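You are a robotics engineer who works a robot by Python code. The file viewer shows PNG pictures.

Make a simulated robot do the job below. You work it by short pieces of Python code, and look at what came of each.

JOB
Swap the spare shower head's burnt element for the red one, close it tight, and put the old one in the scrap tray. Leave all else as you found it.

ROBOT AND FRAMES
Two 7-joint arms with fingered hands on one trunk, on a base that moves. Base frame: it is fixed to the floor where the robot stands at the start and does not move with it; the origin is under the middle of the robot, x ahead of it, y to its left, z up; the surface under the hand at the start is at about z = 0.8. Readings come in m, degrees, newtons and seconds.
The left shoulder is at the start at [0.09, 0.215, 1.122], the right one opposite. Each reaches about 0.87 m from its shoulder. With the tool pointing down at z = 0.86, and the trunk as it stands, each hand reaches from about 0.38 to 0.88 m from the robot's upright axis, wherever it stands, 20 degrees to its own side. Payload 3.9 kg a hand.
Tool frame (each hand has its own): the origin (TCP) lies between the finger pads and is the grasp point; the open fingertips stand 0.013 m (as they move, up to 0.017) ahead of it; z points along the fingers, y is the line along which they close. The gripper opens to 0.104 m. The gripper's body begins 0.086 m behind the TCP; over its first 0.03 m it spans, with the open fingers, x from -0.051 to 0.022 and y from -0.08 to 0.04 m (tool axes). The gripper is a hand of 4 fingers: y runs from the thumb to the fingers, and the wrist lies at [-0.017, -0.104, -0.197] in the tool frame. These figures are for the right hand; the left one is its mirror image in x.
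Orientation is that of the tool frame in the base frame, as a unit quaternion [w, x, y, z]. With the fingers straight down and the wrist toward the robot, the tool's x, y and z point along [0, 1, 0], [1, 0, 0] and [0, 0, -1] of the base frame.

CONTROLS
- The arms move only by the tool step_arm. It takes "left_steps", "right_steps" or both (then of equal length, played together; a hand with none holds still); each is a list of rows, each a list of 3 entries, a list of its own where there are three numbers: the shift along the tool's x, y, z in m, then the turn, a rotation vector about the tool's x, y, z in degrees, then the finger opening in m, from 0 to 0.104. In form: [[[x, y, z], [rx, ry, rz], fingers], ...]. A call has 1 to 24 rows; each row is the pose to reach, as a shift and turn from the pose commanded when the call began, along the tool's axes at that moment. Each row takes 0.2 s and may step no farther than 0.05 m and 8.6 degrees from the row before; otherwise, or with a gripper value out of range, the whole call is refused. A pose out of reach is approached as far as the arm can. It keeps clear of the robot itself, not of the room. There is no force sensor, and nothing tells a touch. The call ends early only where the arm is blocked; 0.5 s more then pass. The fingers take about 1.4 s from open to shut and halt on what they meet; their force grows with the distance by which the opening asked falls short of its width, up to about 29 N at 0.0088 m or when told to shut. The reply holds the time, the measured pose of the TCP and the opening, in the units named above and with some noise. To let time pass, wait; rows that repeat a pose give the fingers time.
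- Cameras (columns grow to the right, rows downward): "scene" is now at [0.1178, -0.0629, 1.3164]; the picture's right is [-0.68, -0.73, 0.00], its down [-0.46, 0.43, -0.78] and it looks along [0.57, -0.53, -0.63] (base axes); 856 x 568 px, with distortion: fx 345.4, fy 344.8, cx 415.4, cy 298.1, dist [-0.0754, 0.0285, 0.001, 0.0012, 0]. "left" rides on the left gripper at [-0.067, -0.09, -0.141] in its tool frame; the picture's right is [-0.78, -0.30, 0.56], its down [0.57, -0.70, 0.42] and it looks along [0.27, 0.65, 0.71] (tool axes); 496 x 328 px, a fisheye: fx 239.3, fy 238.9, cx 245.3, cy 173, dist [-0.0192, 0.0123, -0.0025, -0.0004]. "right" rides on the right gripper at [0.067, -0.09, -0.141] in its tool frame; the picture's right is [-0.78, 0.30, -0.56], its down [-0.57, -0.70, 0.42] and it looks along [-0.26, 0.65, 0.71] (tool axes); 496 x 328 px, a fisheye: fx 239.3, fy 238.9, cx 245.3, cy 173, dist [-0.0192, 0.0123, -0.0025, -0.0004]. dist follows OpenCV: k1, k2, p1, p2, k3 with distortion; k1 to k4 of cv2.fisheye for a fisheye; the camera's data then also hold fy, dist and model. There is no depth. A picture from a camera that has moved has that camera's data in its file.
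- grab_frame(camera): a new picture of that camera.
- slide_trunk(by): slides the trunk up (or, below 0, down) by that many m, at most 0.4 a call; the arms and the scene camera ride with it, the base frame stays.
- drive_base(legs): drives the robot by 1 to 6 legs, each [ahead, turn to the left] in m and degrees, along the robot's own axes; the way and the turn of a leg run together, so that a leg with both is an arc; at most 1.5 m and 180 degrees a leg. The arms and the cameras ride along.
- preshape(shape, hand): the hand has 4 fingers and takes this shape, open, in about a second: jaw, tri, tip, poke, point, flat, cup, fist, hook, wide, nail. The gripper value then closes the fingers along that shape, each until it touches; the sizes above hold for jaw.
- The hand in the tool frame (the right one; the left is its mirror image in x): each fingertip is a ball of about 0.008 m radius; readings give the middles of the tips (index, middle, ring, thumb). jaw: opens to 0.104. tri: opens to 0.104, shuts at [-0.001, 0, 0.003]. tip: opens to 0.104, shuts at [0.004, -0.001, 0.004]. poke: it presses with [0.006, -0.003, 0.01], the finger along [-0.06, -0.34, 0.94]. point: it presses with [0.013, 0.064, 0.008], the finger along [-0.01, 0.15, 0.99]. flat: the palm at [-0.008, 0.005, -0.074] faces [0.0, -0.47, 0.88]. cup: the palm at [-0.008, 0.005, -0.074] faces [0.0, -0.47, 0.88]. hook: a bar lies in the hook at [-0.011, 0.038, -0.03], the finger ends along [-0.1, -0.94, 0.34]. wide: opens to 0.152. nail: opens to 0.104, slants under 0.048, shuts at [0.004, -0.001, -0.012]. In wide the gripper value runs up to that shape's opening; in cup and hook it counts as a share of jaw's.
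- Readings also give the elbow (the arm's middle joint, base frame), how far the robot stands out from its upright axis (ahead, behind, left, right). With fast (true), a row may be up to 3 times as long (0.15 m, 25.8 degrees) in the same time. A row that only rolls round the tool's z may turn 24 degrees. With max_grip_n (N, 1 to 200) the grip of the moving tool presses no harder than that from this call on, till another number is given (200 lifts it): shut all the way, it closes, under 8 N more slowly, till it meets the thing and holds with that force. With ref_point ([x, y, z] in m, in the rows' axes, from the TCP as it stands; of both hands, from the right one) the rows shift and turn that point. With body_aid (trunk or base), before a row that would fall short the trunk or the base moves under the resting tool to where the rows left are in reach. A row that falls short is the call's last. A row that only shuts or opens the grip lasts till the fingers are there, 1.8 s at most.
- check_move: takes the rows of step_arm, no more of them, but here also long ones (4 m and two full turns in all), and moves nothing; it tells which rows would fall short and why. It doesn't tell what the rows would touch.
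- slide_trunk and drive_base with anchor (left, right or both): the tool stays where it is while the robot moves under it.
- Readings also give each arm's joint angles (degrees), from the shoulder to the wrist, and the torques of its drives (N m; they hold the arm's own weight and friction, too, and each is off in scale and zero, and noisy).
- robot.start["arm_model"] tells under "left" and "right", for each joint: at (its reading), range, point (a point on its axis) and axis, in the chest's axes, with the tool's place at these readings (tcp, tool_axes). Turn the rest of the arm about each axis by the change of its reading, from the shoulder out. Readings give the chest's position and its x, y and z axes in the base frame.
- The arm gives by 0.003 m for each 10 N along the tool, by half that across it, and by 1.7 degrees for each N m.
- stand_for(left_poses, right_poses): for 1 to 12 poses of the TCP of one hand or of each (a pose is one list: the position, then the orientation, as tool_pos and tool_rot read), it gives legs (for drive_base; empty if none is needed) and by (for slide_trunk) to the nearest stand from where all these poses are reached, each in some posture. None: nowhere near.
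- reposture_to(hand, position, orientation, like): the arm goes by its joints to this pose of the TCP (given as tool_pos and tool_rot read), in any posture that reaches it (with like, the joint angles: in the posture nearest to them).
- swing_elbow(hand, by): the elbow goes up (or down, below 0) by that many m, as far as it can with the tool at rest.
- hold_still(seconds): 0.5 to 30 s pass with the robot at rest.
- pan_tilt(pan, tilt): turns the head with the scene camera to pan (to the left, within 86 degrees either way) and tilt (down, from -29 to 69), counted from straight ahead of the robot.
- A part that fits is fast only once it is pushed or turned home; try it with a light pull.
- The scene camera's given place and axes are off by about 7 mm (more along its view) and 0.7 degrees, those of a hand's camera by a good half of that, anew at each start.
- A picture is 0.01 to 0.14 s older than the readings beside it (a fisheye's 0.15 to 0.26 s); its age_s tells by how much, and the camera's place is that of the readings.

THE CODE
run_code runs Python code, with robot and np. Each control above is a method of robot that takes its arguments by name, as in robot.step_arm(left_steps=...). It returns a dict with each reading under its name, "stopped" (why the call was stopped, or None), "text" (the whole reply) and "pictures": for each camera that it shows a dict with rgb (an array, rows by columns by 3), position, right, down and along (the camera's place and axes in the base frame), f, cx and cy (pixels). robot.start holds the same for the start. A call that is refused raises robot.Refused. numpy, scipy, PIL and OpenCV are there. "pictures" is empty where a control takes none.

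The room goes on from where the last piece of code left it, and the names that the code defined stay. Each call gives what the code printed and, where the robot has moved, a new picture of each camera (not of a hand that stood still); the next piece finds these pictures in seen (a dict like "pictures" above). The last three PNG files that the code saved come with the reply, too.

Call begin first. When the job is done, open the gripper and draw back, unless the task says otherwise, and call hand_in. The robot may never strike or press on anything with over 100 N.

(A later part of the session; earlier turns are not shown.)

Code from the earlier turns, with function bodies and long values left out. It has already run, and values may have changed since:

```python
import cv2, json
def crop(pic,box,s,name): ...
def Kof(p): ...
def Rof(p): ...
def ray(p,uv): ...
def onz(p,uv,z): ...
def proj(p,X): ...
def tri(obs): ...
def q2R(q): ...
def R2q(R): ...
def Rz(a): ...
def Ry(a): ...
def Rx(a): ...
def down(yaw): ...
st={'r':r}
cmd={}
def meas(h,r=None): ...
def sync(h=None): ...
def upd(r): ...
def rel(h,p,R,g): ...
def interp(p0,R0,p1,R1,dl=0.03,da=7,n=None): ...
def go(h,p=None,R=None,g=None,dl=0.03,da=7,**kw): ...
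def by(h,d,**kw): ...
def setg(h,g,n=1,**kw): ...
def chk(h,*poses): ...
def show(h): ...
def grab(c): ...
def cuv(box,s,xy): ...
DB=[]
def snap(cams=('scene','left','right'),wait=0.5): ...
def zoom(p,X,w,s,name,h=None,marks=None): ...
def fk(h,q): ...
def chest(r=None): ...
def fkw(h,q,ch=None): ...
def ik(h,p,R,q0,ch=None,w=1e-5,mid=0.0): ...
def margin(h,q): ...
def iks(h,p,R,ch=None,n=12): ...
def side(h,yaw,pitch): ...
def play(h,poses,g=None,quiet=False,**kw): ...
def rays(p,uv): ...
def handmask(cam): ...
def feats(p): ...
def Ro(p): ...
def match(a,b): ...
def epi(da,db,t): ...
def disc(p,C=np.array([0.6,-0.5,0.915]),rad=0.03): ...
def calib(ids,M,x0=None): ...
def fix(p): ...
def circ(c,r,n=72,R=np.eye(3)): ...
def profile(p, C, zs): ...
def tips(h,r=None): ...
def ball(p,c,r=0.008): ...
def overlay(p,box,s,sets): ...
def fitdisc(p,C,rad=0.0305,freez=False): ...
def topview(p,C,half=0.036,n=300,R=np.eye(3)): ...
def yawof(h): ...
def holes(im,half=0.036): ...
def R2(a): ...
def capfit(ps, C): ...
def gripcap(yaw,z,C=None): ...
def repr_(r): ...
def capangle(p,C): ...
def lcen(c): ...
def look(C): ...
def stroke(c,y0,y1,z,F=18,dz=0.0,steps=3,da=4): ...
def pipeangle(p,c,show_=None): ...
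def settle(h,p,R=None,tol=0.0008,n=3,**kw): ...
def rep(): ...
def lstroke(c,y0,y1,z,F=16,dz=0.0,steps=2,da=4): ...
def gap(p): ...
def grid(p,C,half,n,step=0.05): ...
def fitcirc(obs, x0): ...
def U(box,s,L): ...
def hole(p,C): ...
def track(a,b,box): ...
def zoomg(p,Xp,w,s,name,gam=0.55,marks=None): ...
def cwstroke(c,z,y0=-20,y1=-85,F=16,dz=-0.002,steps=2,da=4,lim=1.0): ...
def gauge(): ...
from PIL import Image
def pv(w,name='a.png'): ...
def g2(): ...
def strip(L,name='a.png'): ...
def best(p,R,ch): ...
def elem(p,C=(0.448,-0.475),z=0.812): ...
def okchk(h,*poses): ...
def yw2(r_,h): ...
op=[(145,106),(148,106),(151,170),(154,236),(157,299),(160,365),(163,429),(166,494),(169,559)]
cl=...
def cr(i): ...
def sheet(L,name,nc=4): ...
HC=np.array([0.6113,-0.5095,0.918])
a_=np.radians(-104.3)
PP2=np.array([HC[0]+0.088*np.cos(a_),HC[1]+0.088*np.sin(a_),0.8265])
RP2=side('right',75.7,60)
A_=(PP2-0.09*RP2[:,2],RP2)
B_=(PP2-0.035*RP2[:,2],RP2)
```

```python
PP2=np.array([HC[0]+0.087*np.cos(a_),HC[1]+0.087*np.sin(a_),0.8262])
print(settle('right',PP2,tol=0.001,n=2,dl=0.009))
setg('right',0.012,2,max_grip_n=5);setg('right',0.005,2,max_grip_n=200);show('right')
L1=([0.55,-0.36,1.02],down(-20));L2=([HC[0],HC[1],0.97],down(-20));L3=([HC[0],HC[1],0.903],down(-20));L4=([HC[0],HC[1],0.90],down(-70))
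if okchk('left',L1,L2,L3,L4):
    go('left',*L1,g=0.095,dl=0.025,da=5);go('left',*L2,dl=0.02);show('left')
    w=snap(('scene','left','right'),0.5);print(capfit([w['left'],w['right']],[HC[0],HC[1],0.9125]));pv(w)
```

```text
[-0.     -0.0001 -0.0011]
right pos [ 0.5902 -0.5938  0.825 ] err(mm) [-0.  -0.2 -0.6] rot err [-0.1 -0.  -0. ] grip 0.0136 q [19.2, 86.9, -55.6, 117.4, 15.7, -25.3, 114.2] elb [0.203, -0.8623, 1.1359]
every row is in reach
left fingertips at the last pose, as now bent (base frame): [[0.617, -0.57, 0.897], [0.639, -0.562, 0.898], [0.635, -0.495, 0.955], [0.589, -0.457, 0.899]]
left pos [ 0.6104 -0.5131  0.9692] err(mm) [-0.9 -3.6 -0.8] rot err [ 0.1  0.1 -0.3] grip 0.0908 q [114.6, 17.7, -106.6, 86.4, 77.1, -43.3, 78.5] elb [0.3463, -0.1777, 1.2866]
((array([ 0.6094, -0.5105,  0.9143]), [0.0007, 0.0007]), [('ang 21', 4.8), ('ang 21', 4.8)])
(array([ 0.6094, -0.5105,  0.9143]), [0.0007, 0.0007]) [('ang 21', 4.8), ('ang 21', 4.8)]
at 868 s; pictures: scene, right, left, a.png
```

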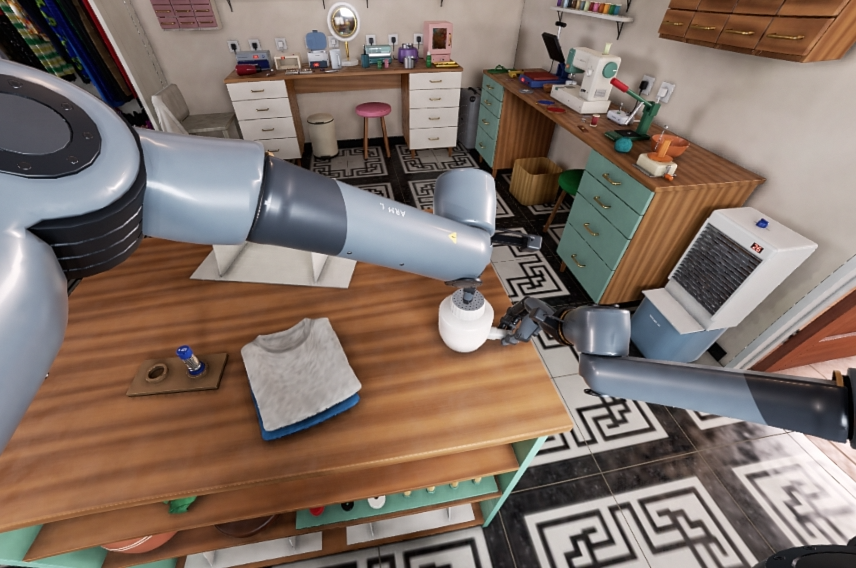

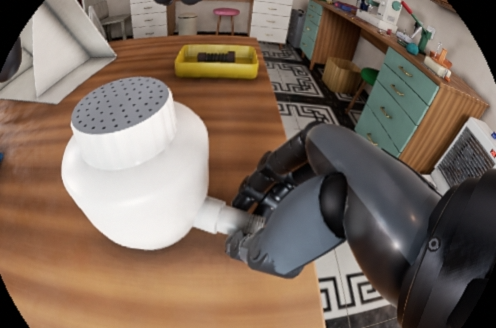

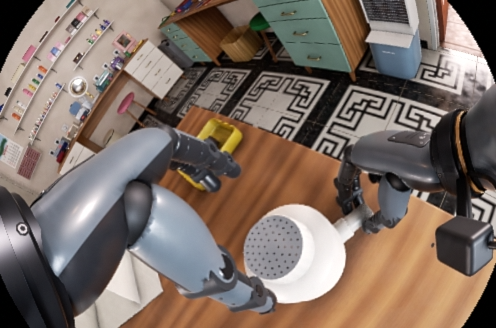

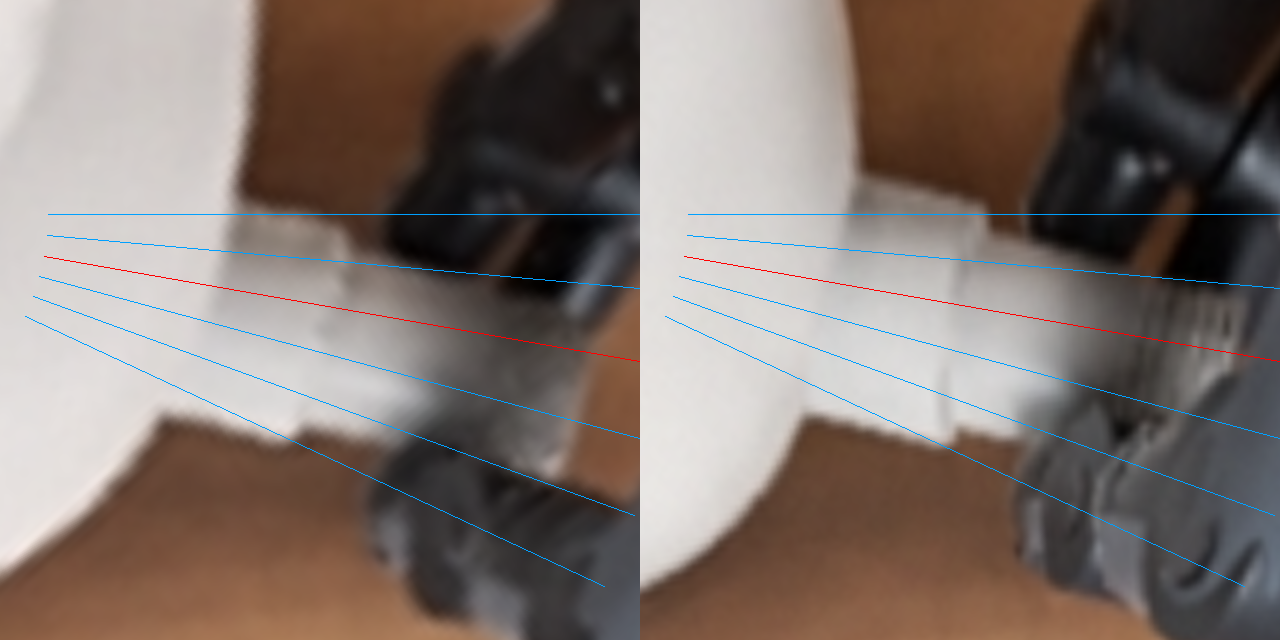

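```python
CC=np.array([0.6105,-0.5100])
go('left',[CC[0],CC[1]+0.002,0.925],dl=0.012);print(settle('left',[CC[0],CC[1],0.9045],tol=0.0012,n=2,dl=0.008))
setg('left',0.05,1,max_grip_n=6);setg('left',0.04,2,max_grip_n=200);rep()
go('left',[CC[0],CC[1],0.896],dl=0.004);rep();LOG=[];g2()
for k,a in enumerate((-27,-33,-38,-42,-46)):
    go('left',[CC[0]+0.0006*(k+1),CC[1],0.896],down(a),da=2);rep();w=g2()
    if yawof('left')-a>3.2 or abs(st['r']['right_grip_width']-0.014)>0.004:break
strip(LOG)
```

```text
[-0.0013  0.0001  0.0003]
L [ 0.6089 -0.5102  0.9051] err [-2.9 -3.3  2.1] yaw -20.4 [ 0.1 -0.1 -0.4] g 0.0537 [23.8, 7.57, 10.97, -1.83, -1.51, 0.03, 0.09] | R [-0.2 -0.3 -0.5] [-0.   0.   0.2] 0.0136
L [ 0.6102 -0.51    0.9046] err [-0.3  0.   8.6] yaw -20.1 [ 0.1 -0.3 -0.1] g 0.0535 [17.99, 3.51, 9.37, 0.51, -0.43, 0.58, 0.18] | R [-0.7 -0.5 -0.7] [-0.1 -0.2  0. ] 0.0136
     [ 0.6129 -0.5091  0.9106] [('ang 20', 3.57), ('ang 21', 4.72)]
L [ 0.6111 -0.5104  0.9034] err [-0.  -0.4  7.4] yaw -26.2 [ 0.  -0.5  0.8] g 0.0539 [17.34, 2.75, 9.51, 1.28, -0.65, 0.92, -0.09] | R [-2.1 -1.   0.7] [-0.2 -0.1 -0. ] 0.0135
     [ 0.6102 -0.5119  0.914 ] [('ang 18', 3.72), ('ang 18', 4.72)]
L [ 0.6126 -0.5098  0.9036] err [0.9 0.2 7.6] yaw -31.7 [ 0.1 -0.9  1.3] g 0.0532 [17.74, 1.58, 9.7, 2.61, -0.44, 0.8, -0.43] | R [-2.4 -1.5 -0.5] [-0.1  0.2 -0.1] 0.0123
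     [ 0.6155 -0.5112  0.9112] [('ang 14', 3.6), ('ang 15', 4.8)]
L [ 0.6152 -0.5105  0.9041] err [ 2.9 -0.5  8.1] yaw -35.7 [-0.2 -0.6  2.3] g 0.053 [18.01, 1.87, 9.47, 2.82, -0.88, 0.69, -0.76] | R [-4.6  0.3 -0.2] [ 0.   0.2 -0.1] 0.0128
     [ 0.6144 -0.5126  0.9149] [('ang 12', 3.63), ('ang 12', 4.64)]
L [ 0.6159 -0.511   0.9032] err [ 3.  -1.   7.2] yaw -39.3 [-0.5 -1.   2.7] g 0.053 [17.44, 1.5, 9.74, 3.48, -0.67, 0.84, -1.0] | R [-5.1  1.2  0.3] [ 0.   0.3 -0.5] 0.0123
     [ 0.6182 -0.5131  0.9123] [('ang 9', 3.72), ('ang 8', 4.62)]
L [ 0.6178 -0.5113  0.9042] err [ 4.3 -1.3  8.2] yaw -43.0 [-0.4 -0.8  3. ] g 0.053 [18.75, 1.34, 8.46, 3.84, -0.86, 0.45, -1.14] | R [-4.8  1.9  0.7] [ 0.2  0.3 -0.4] 0.012
     [ 0.6175 -0.5151  0.914 ] [('ang 7', 3.88), ('ang 7', 4.07)]
at 883 s; pictures: scene, right, left, a.png
```

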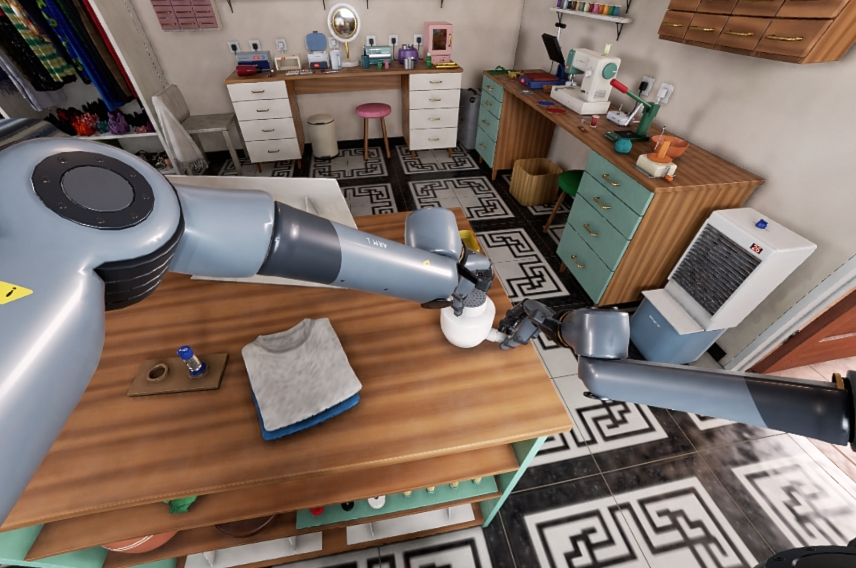

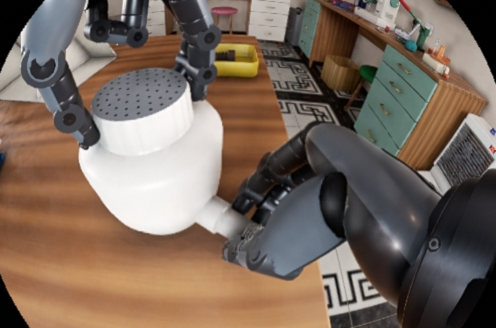

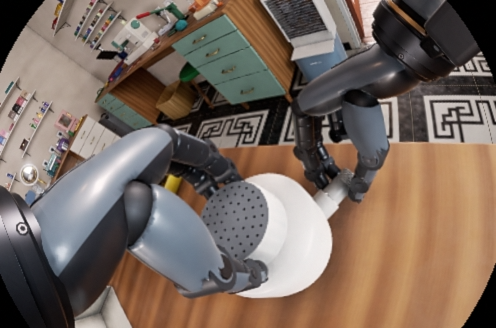

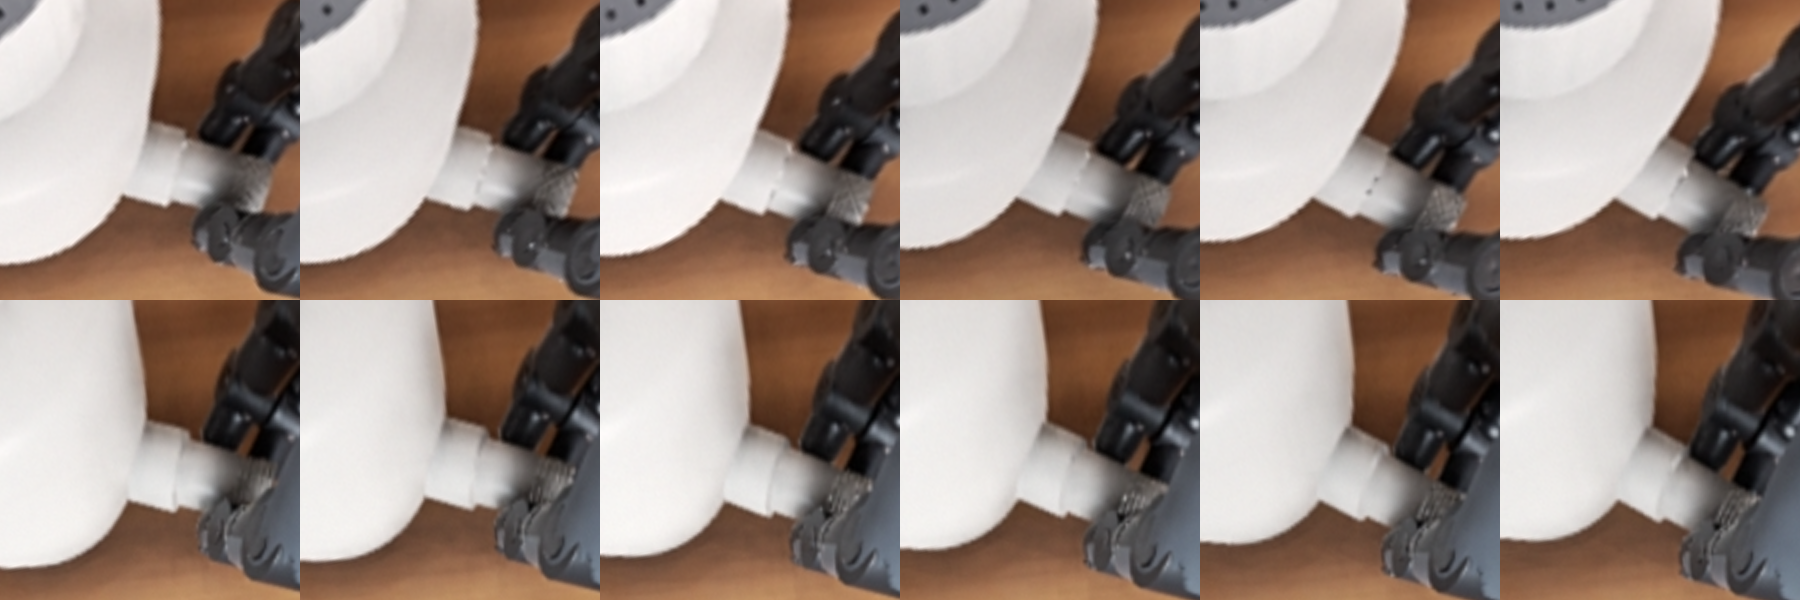

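```python
LOG=[]
for k,a in enumerate((-38,-31,-26)):
    go('left',[CC[0]+0.001*(2-k),CC[1],0.899],down(a),da=2);rep()
w=g2()
for a in (-22,-18,-14):
    go('left',[CC[0]-0.001,CC[1],0.901],down(a),da=2);rep();w=g2()
    if yawof('left')-a<-1.3:break
strip(LOG)
```

```text
L [ 0.6148 -0.5127  0.9055] err [ 2.3 -2.7  6.5] yaw -36.3 [-0.5 -1.3  1.7] g 0.0527 [20.06, 4.52, 10.04, 1.7, -0.65, 0.55, -0.8] | R [-2.6  3.6  0.7] [ 0.3  0.2 -0.3] 0.0122
L [ 0.6133 -0.5119  0.9034] err [ 1.8 -1.9  4.4] yaw -30.1 [-0.4 -1.   0.9] g 0.0527 [20.92, 4.97, 9.85, 0.97, -0.87, 0.36, -0.43] | R [-1.2  2.   1.6] [ 0.2  0.1 -0.2] 0.0121
L [ 0.6117 -0.5114  0.9042] err [ 1.2 -1.4  5.2] yaw -25.3 [-0.3 -0.4  0.7] g 0.0527 [20.98, 5.56, 10.1, -0.31, -0.83, 0.13, -0.1] | R [0.6 0.5 1.4] [-0.  -0.1 -0. ] 0.0124
     [ 0.6114 -0.5118  0.913 ] [('ang 18', 3.82), ('ang 18', 4.64)]
L [ 0.608  -0.5116  0.9039] err [-1.5 -1.6  2.9] yaw -22.2 [-0.3 -0.2 -0.2] g 0.0521 [22.39, 6.44, 10.6, -1.15, -0.89, 0.25, 0.21] | R [-0.  -1.1  1.2] [-0.2 -0.1  0.1] 0.0123
     [ 0.6085 -0.5121  0.9138] [('ang 20', 3.8), ('ang 21', 4.64)]
L [ 0.6053 -0.5118  0.9054] err [-4.2 -1.8  4.4] yaw -18.8 [-0.  -0.2 -0.8] g 0.0518 [21.77, 7.46, 9.71, -1.83, -0.9, -0.04, 0.5] | R [ 0.3 -1.5  1.2] [-0.1 -0.3  0.3] 0.0125
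     [ 0.6049 -0.5122  0.915 ] [('ang 23', 3.84), ('ang 24', 4.4)]
L [ 0.6074 -0.5113  0.9036] err [-2.1 -1.3  2.6] yaw -15.2 [ 0.2  0.1 -1.2] g 0.0518 [22.87, 7.57, 10.57, -1.85, -1.22, 0.03, 0.73] | R [-0.  -1.6  1.1] [-0.2 -0.2  0.5] 0.0128
     [ 0.6061 -0.5122  0.9149] [('ang 28', 3.73), ('ang 28', 4.63)]
at 891 s; pictures: scene, right, left, a.png
```

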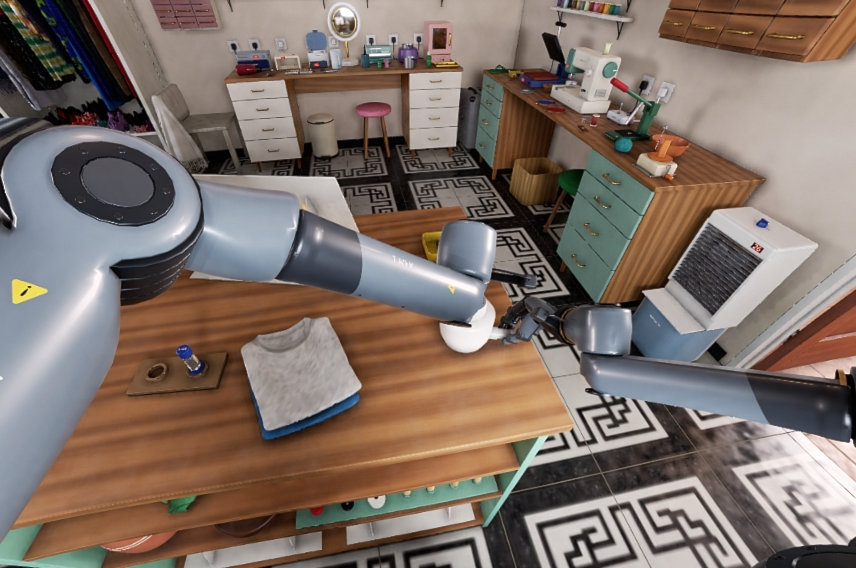

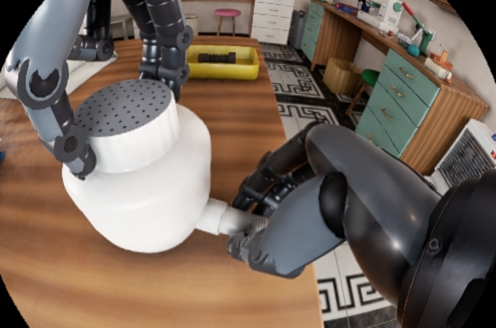

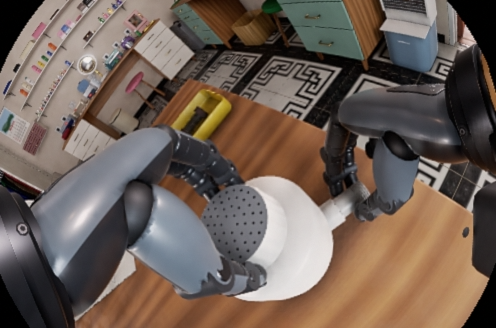

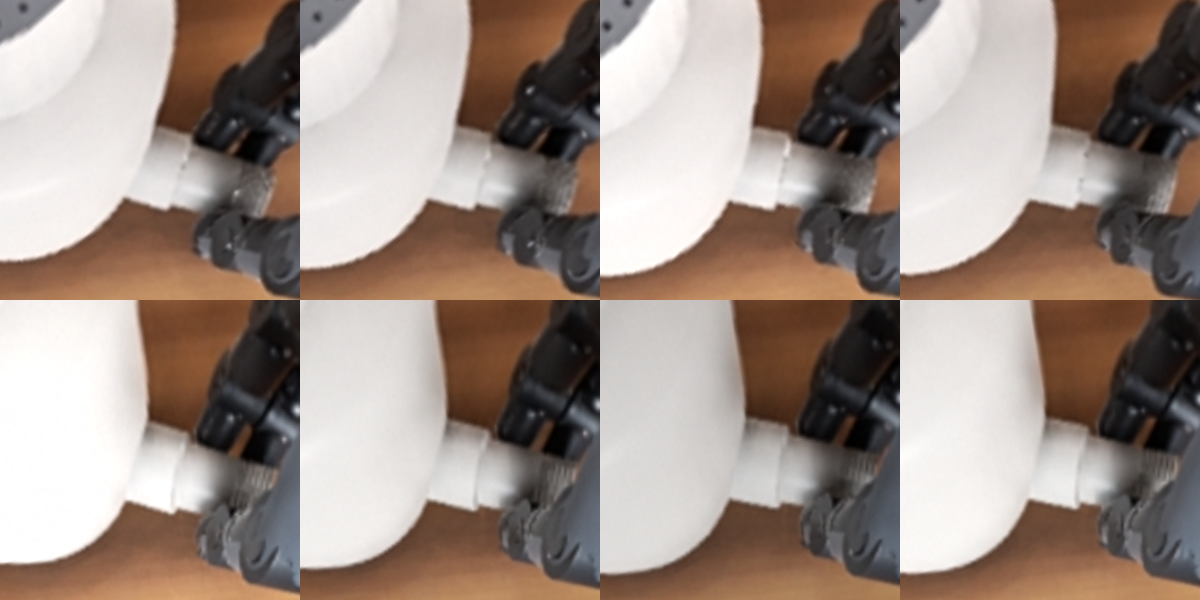

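```python
go('left',[CC[0]-0.001,CC[1],0.901],down(-10),da=2);rep();w=g2()
strip(LOG[1:])
```

```text
L [ 0.6077 -0.5113  0.9035] err [-1.8 -1.3  2.5] yaw -11.2 [ 0.1  0.1 -1.2] g 0.0519 [21.65, 5.62, 10.73, -1.72, -1.28, 0.39, 0.67] | R [-0.3 -1.6  0.9] [-0.2 -0.2  0.5] 0.0124
     [ 0.6056 -0.5126  0.9153] [('ang -27', 3.82), ('ang -26', 4.38)]
at 892 s; pictures: scene, left, a.png
```

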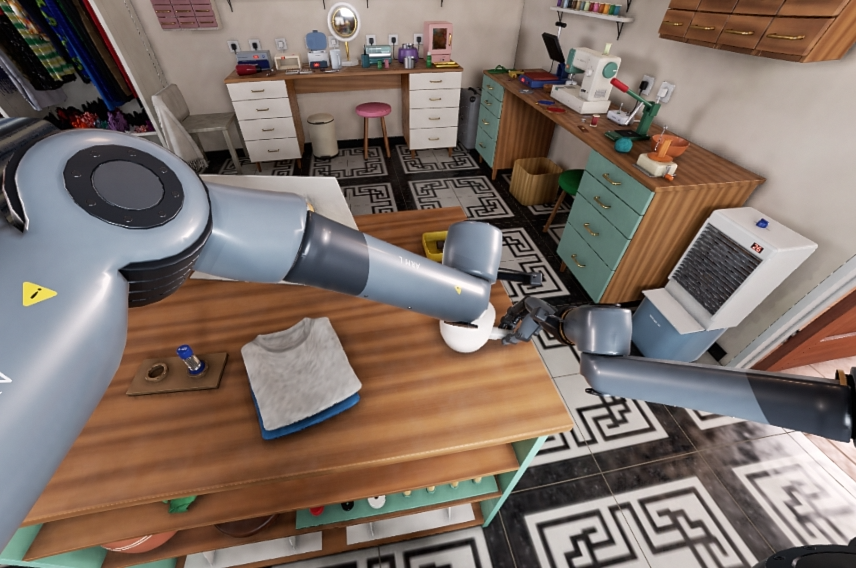

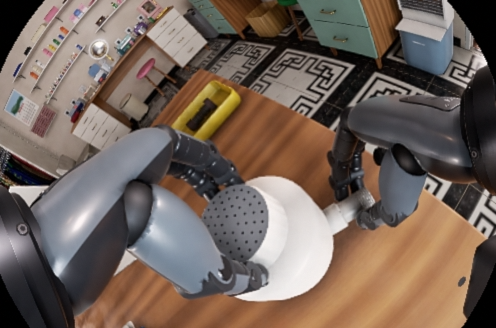

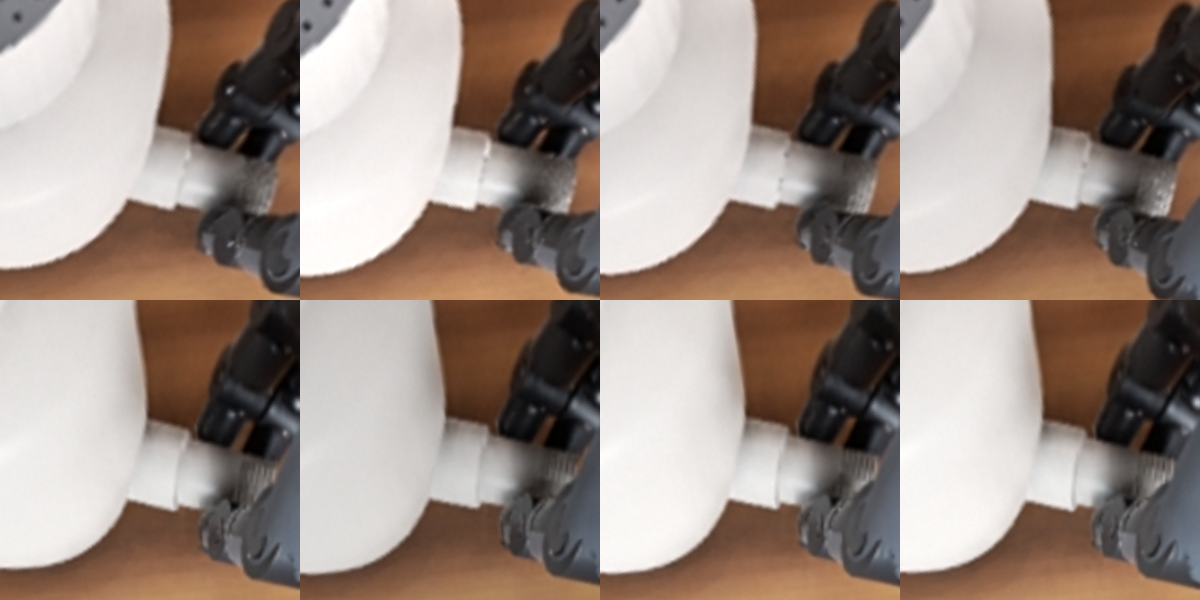

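```python
LOG=[]
for k,a in enumerate((-16,-22,-27,-32,-37,-41,-44)):
    go('left',[CC[0]+0.0005*k,CC[1],0.898],down(a),da=2);rep();w=g2()
    if yawof('left')-a>2.4:break
strip(LOG[-5:])
```

```text
L [ 0.6101 -0.51    0.9049] err [-0.4  0.   6.9] yaw -16.0 [ 0.2 -0.3 -0. ] g 0.0522 [20.24, 4.17, 10.32, 0.02, -0.85, 0.59, 0.4] | R [-2.  -0.9  1.8] [-0.1 -0.1  0.5] 0.0125
     [ 0.6102 -0.512   0.9127] [('ang -29', 3.64), ('ang -29', 4.62)]
L [ 0.6122 -0.5107  0.9045] err [ 1.2 -0.7  6.5] yaw -21.0 [-0.2 -0.4  1. ] g 0.0524 [18.72, 2.9, 10.43, 1.62, -0.74, 0.67, -0.13] | R [-2.4  0.3  0.3] [-0.  -0.   0.3] 0.0124
     [ 0.6117 -0.5135  0.9128] [('ang 27', 3.72), ('ang 27', 4.72)]
L [ 0.6123 -0.5108  0.9029] err [ 0.8 -0.8  4.9] yaw -26.1 [-0.2 -0.4  0.9] g 0.0524 [16.85, 3.43, 8.43, 1.71, -0.47, 0.46, -0.44] | R [-2.6  0.7  0.5] [0.  0.2 0.1] 0.0128
     [ 0.6104 -0.5152  0.9144] [('ang 22', 3.61), ('ang 21', 4.64)]
L [ 0.6121 -0.5107  0.903 ] err [ 0.1 -0.7  5. ] yaw -30.9 [-0.1 -0.5  1.1] g 0.0524 [18.49, 3.51, 8.67, 1.66, -0.66, 0.38, -0.37] | R [-2.2  0.5  0.7] [ 0.1  0.1 -0. ] 0.0129
     [ 0.6133 -0.5123  0.9131] [('ang 16', 3.74), ('ang 16', 4.56)]
L [ 0.6131 -0.5115  0.9041] err [ 0.6 -1.5  6.1] yaw -35.3 [-0.1 -0.4  1.7] g 0.0529 [19.87, 3.22, 8.88, 1.76, -0.88, 0.57, -0.73] | R [-3.6  1.7  1.1] [ 0.1  0.3 -0. ] 0.0129
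     [ 0.6133 -0.5137  0.9141] [('ang 13', 3.88), ('ang 13', 4.56)]
L [ 0.6146 -0.5116  0.9036] err [ 1.6 -1.6  5.6] yaw -39.1 [-0.3 -0.8  1.9] g 0.0533 [19.24, 2.54, 8.88, 2.71, -0.86, 0.61, -0.88] | R [-4.   1.1  2. ] [ 0.1  0.3 -0.2] 0.012
     [ 0.6148 -0.5139  0.9141] [('ang 11', 3.86), ('ang 12', 4.56)]
L [ 0.6148 -0.5107  0.9061] err [ 1.3 -0.7  8.1] yaw -41.3 [-0.5 -0.6  2.7] g 0.0529 [19.28, 2.93, 8.18, 2.26, -0.93, 0.27, -1.09] | R [-4.8  1.6  1. ] [ 0.3  0.4 -0.3] 0.0123
     [ 0.6153 -0.516   0.9147] [('ang 9', 3.87), ('ang 10', 4.42)]
at 902 s; pictures: scene, right, left, a.png
```

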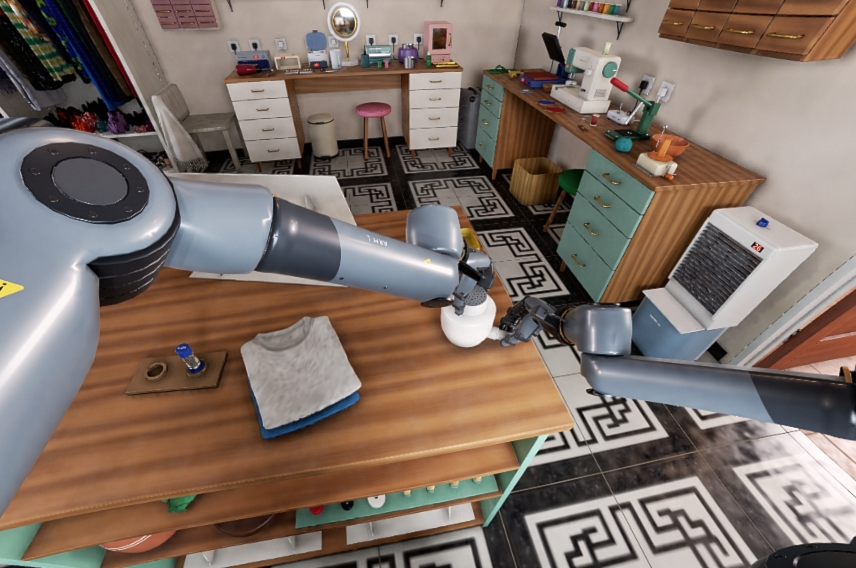

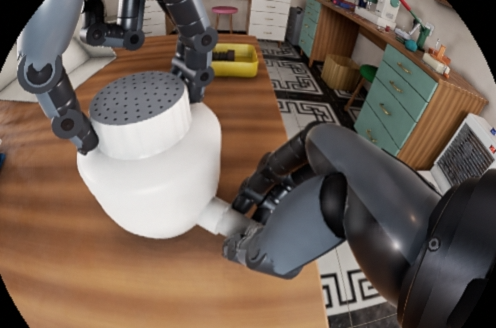

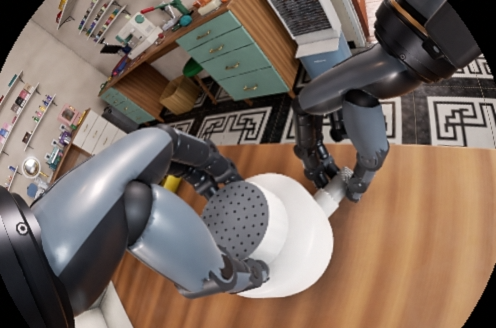

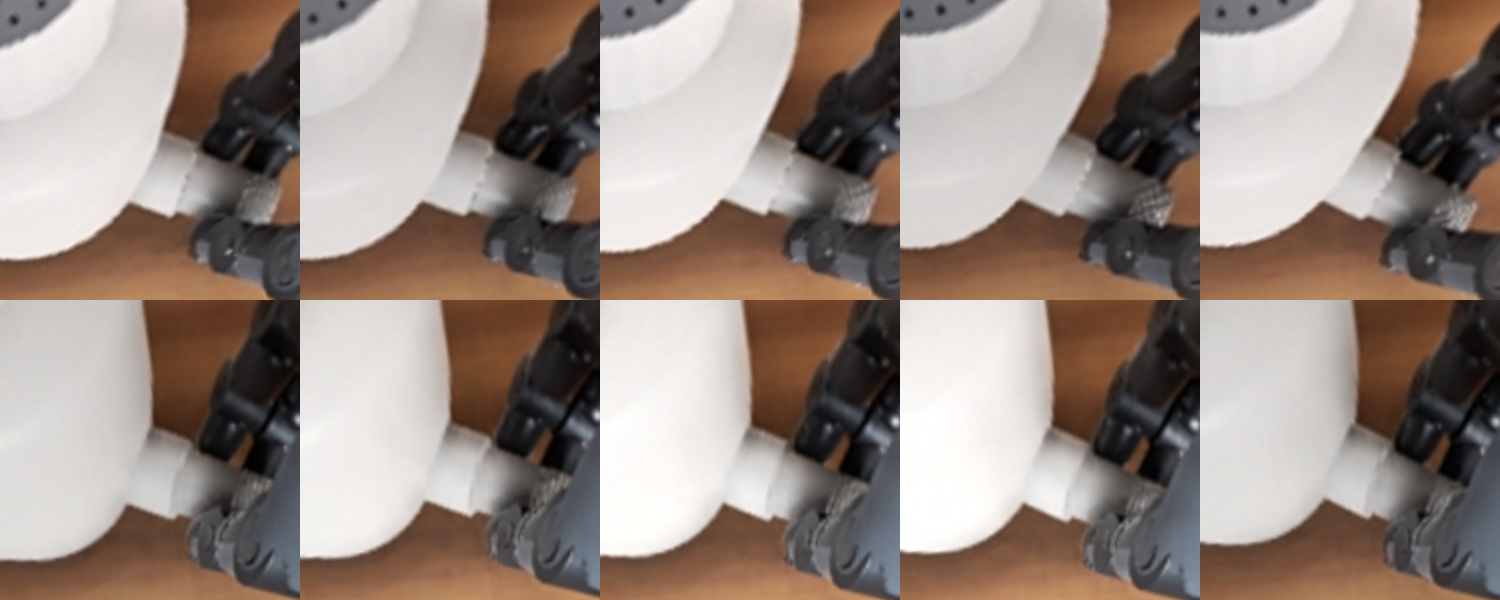

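```python
for k,a in enumerate((-37,-32,-28,-25.5)):
    go('left',[CC[0]+0.002,CC[1]-0.0005,0.899+0.0013*k],down(a),da=2);rep()
    if yawof('left')-a<0.35:break
setg('left',0.06,1,max_grip_n=8);setg('left',0.1,2)
go('left',[CC[0]+0.001,CC[1],0.97],down(-25),dl=0.012)
w=snap(('left','right'),0.5);rep();pv(w)
go('left',[0.55,-0.34,1.04],down(-20),dl=0.02)
setg('right',0.018,1,max_grip_n=8);setg('right',0.05,2)
go('right',cmd['right'][0]-0.05*RP2[:,2],dl=0.01)
w=snap(('scene','left','right'),0.5);rep()
print(capfit([w['left'],w['right']],[HC[0],HC[1],0.9125]));a_,c_,s_=capangle(w['right'],[HC[0],HC[1],0.9122]);print(a_,c_,pipeangle(w['right'],c_))
```

```text
L [ 0.614  -0.5121  0.9052] err [ 1.5 -1.6  6.2] yaw -35.6 [-0.5 -1.   1.4] g 0.0531 [19.14, 5.39, 8.42, 1.3, -0.86, 0.24, -0.88] | R [-2.7  2.9  2.3] [ 0.3  0.2 -0.3] 0.0123
L [ 0.6122 -0.5137  0.9045] err [-0.3 -3.2  4.2] yaw -31.0 [-0.2 -0.9  1. ] g 0.0525 [20.98, 5.22, 9.27, 0.72, -0.61, 0.31, -0.52] | R [-2.   2.6  1.1] [ 0.3  0.2 -0.4] 0.0121
L [ 0.6113 -0.5135  0.9055] err [-1.2 -3.   3.9] yaw -27.5 [-0.1 -0.5  0.5] g 0.0529 [21.98, 6.47, 10.07, -0.78, -1.02, 0.21, -0.26] | R [-0.6  2.6  2.5] [ 0.2  0.1 -0.3] 0.0126
L [ 0.6097 -0.5117  0.9062] err [-2.8 -1.2  3.3] yaw -25.4 [-0.1 -0.3  0.1] g 0.0527 [23.39, 6.83, 10.67, -1.26, -1.2, 0.17, -0.04] | R [-0.7  0.4  1.2] [-0.1  0.2 -0.1] 0.0122
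L [ 0.6071 -0.5107  0.9725] err [-4.4 -0.7  2.5] yaw -25.2 [-0.1 -0.1 -0.2] g 0.0986 [23.44, 7.86, 11.26, -2.47, -1.56, 0.2, 0.09] | R [-0.3  0.   1.8] [-0.   0.   0.2] 0.013
(array([ 0.6104, -0.5135,  0.9132]), [0.0008, 0.0008]) [('ang 19', 4.8), ('ang 18', 4.8)]
L [ 0.548  -0.3434  1.0417] err [-2.  -3.4  1.7] yaw -20.0 [-0.2 -0.1 -0. ] g 0.0986 [20.39, 4.4, 11.26, -2.13, -1.6, 0.19, 0.08] | R [-1.8 -0.3  2.3] [-0.   0.   0.1] 0.05
((array([ 0.6117, -0.5123,  0.913 ]), [0.0002, 0.0002]), [('ang 19', 4.68), ('ang 18', 4.8)])
ang 18 [ 0.6127 -0.5116] (-107.2, 0.99)
at 918 s; pictures: scene, right, left, a.png
```

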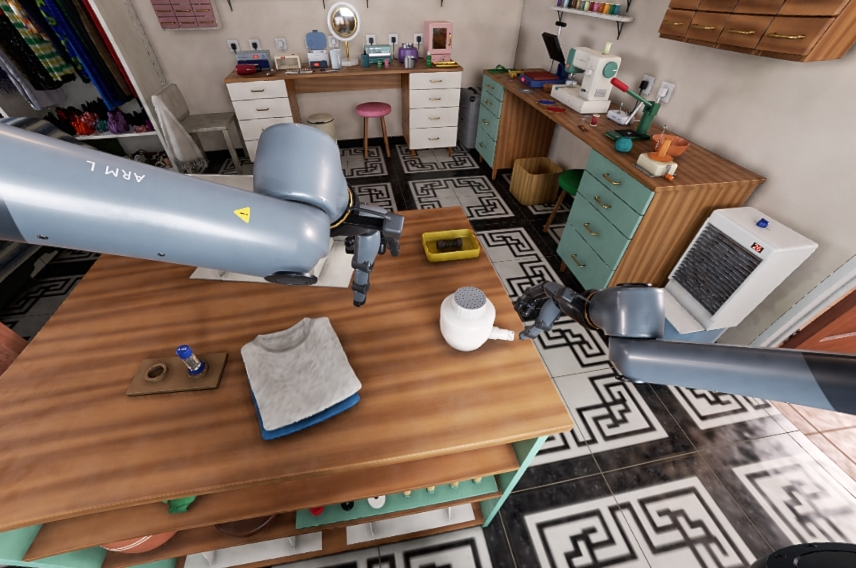

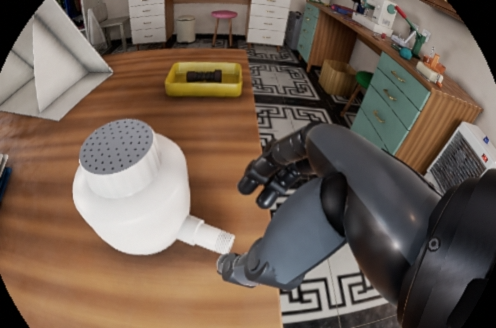

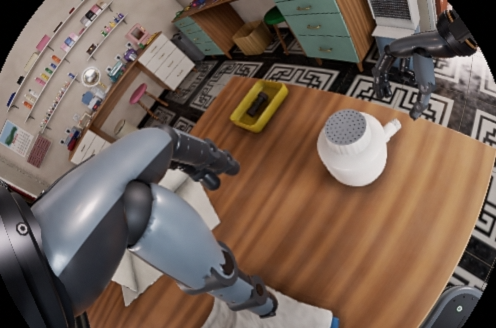

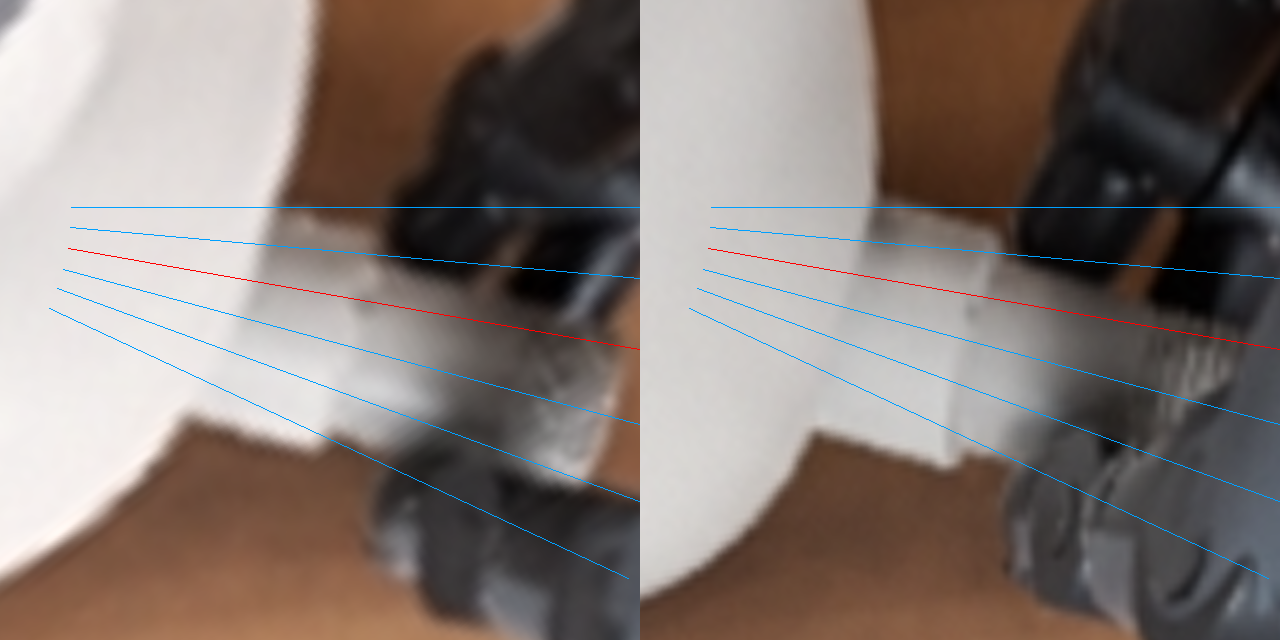

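```python
A_=(cmd['right'][0]-0.06*RP2[:,2],RP2);B_=([0.54,-0.74,1.03],RP2)
if okchk('right',A_,B_): go('right',*A_,dl=0.015);go('right',*B_,g=0.1,dl=0.02)
A_=([0.45,0.02,1.08],down(-20))
if okchk('left',A_): go('left',*A_,dl=0.03)
upd(robot.hold_still(seconds=3));WF=snap(('scene','left','right'),0.5);show('left');show('right')
p0=dict(robot.start['pictures']['scene']);p0['cam']='scene'
Image.fromarray(np.hstack([topview(q_,[0.68,-0.25,0.805],0.42,700) for q_ in (p0,WF['scene'])])).save('a.png')
zoomg(WF['right'],[0.9155,-0.527,0.815],45,7,'b.png',gam=0.8)
zoomg(WF['scene'],[0.612,-0.512,0.86],50,7,'c.png',gam=1.3)
```

```text
every row is in reach
right fingertips at the last pose, as now bent (base frame): [[0.573, -0.739, 1.032], [0.568, -0.756, 1.022], [0.518, -0.791, 1.063], [0.506, -0.731, 1.028]]
every row is in reach
left fingertips at the last pose, as now bent (base frame): [[0.497, -0.013, 1.077], [0.506, 0.008, 1.076], [0.451, 0.049, 1.134], [0.393, 0.038, 1.078]]
left pos [0.4475 0.0178 1.0808] err(mm) [-2.5 -2.2  0.8] rot err [-0.1 -0.2  0. ] grip 0.0986 q [133.7, 122.8, -122.5, 131.3, 100.4, -58.9, 5.5] elb [0.0117, 0.129, 1.2349]
right pos [ 0.5396 -0.7415  1.0294] err(mm) [-0.4 -1.5 -0.6] rot err [-0.   0.   0.1] grip 0.0998 q [10.5, 145.2, -50.7, 125.5, 45.0, 18.3, 114.4] elb [0.1226, -0.7705, 1.3846]
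b.png pic 426 box (117, 78) s 7
c.png pic 424 box (416, 266) s 7
at 928 s; pictures: scene, right, left, a.png, b.png, c.png
```

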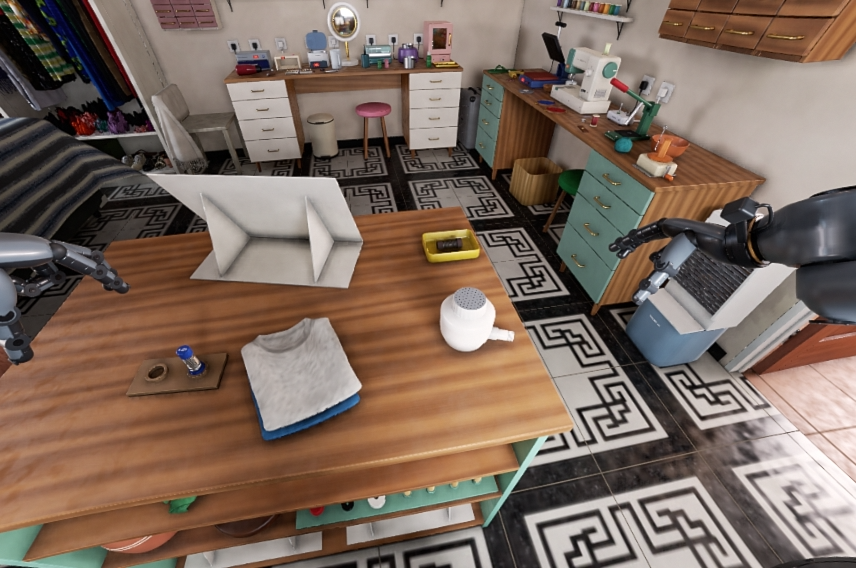

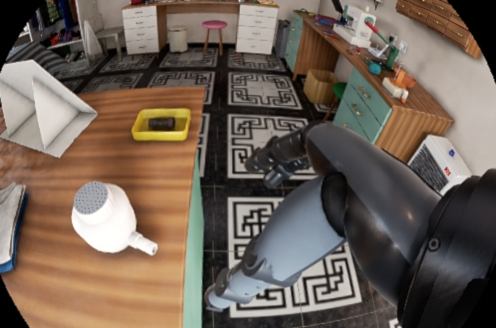

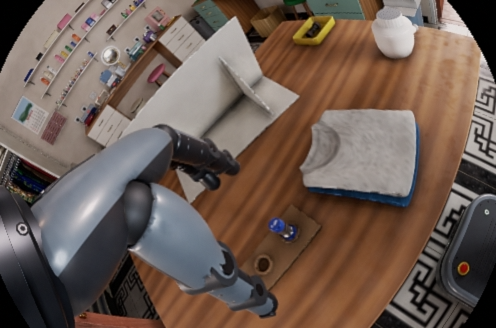

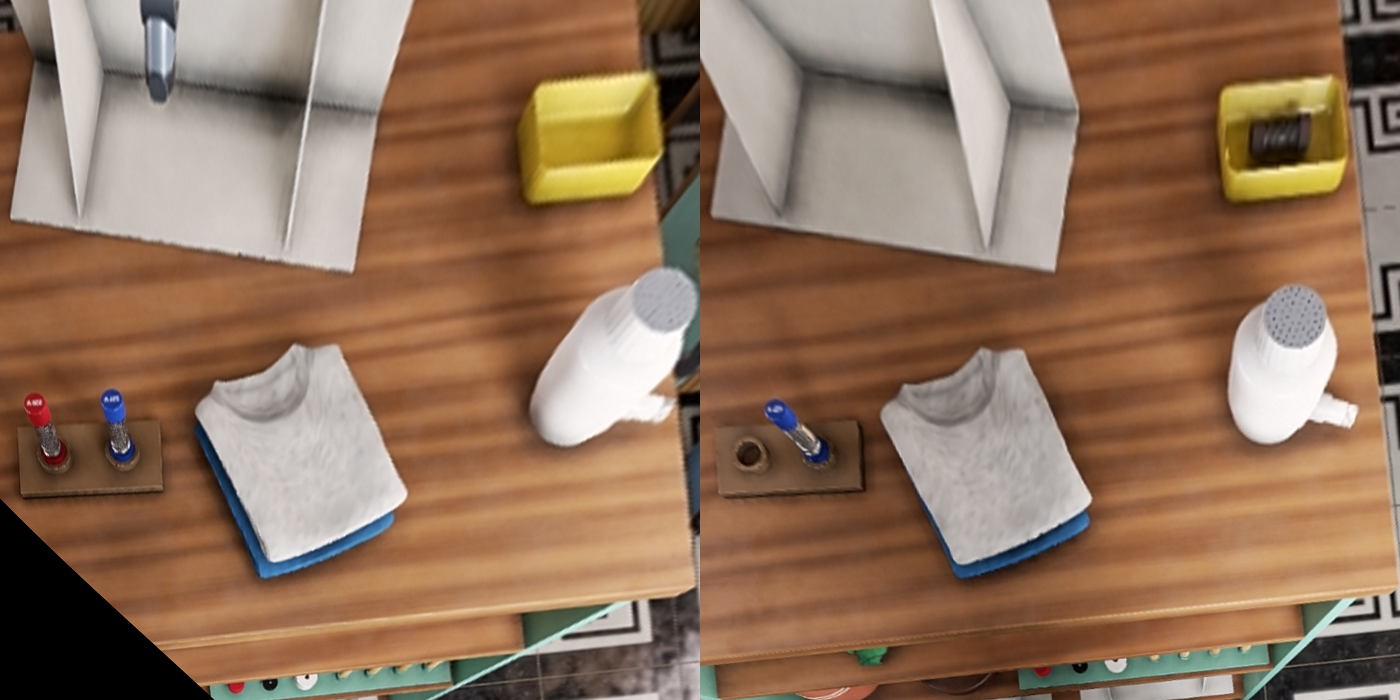

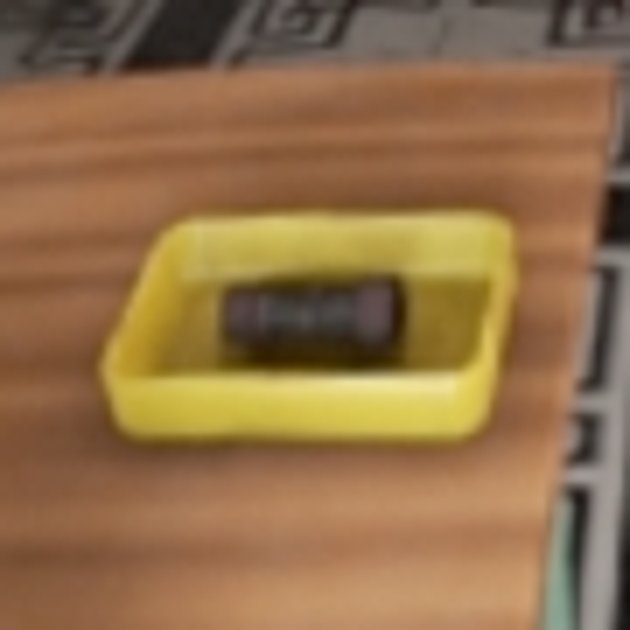

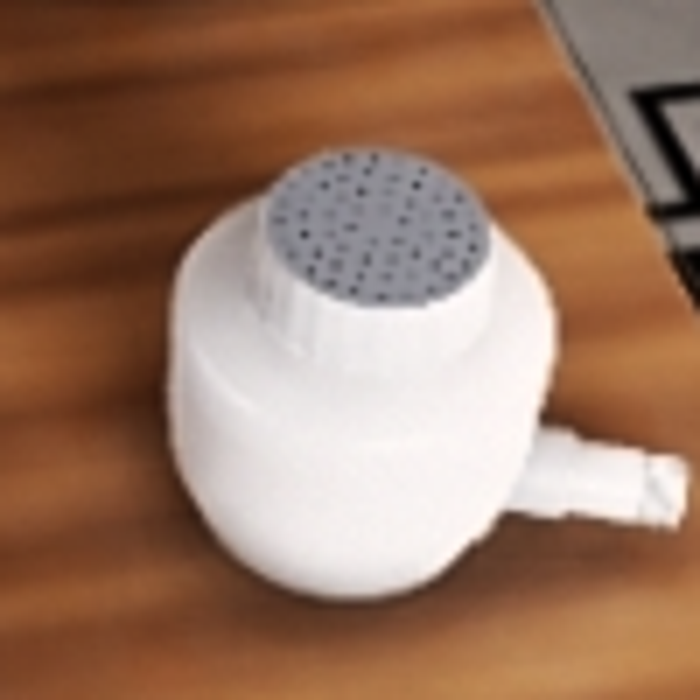

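Request:
hand_in()

```text
Handed in.
```

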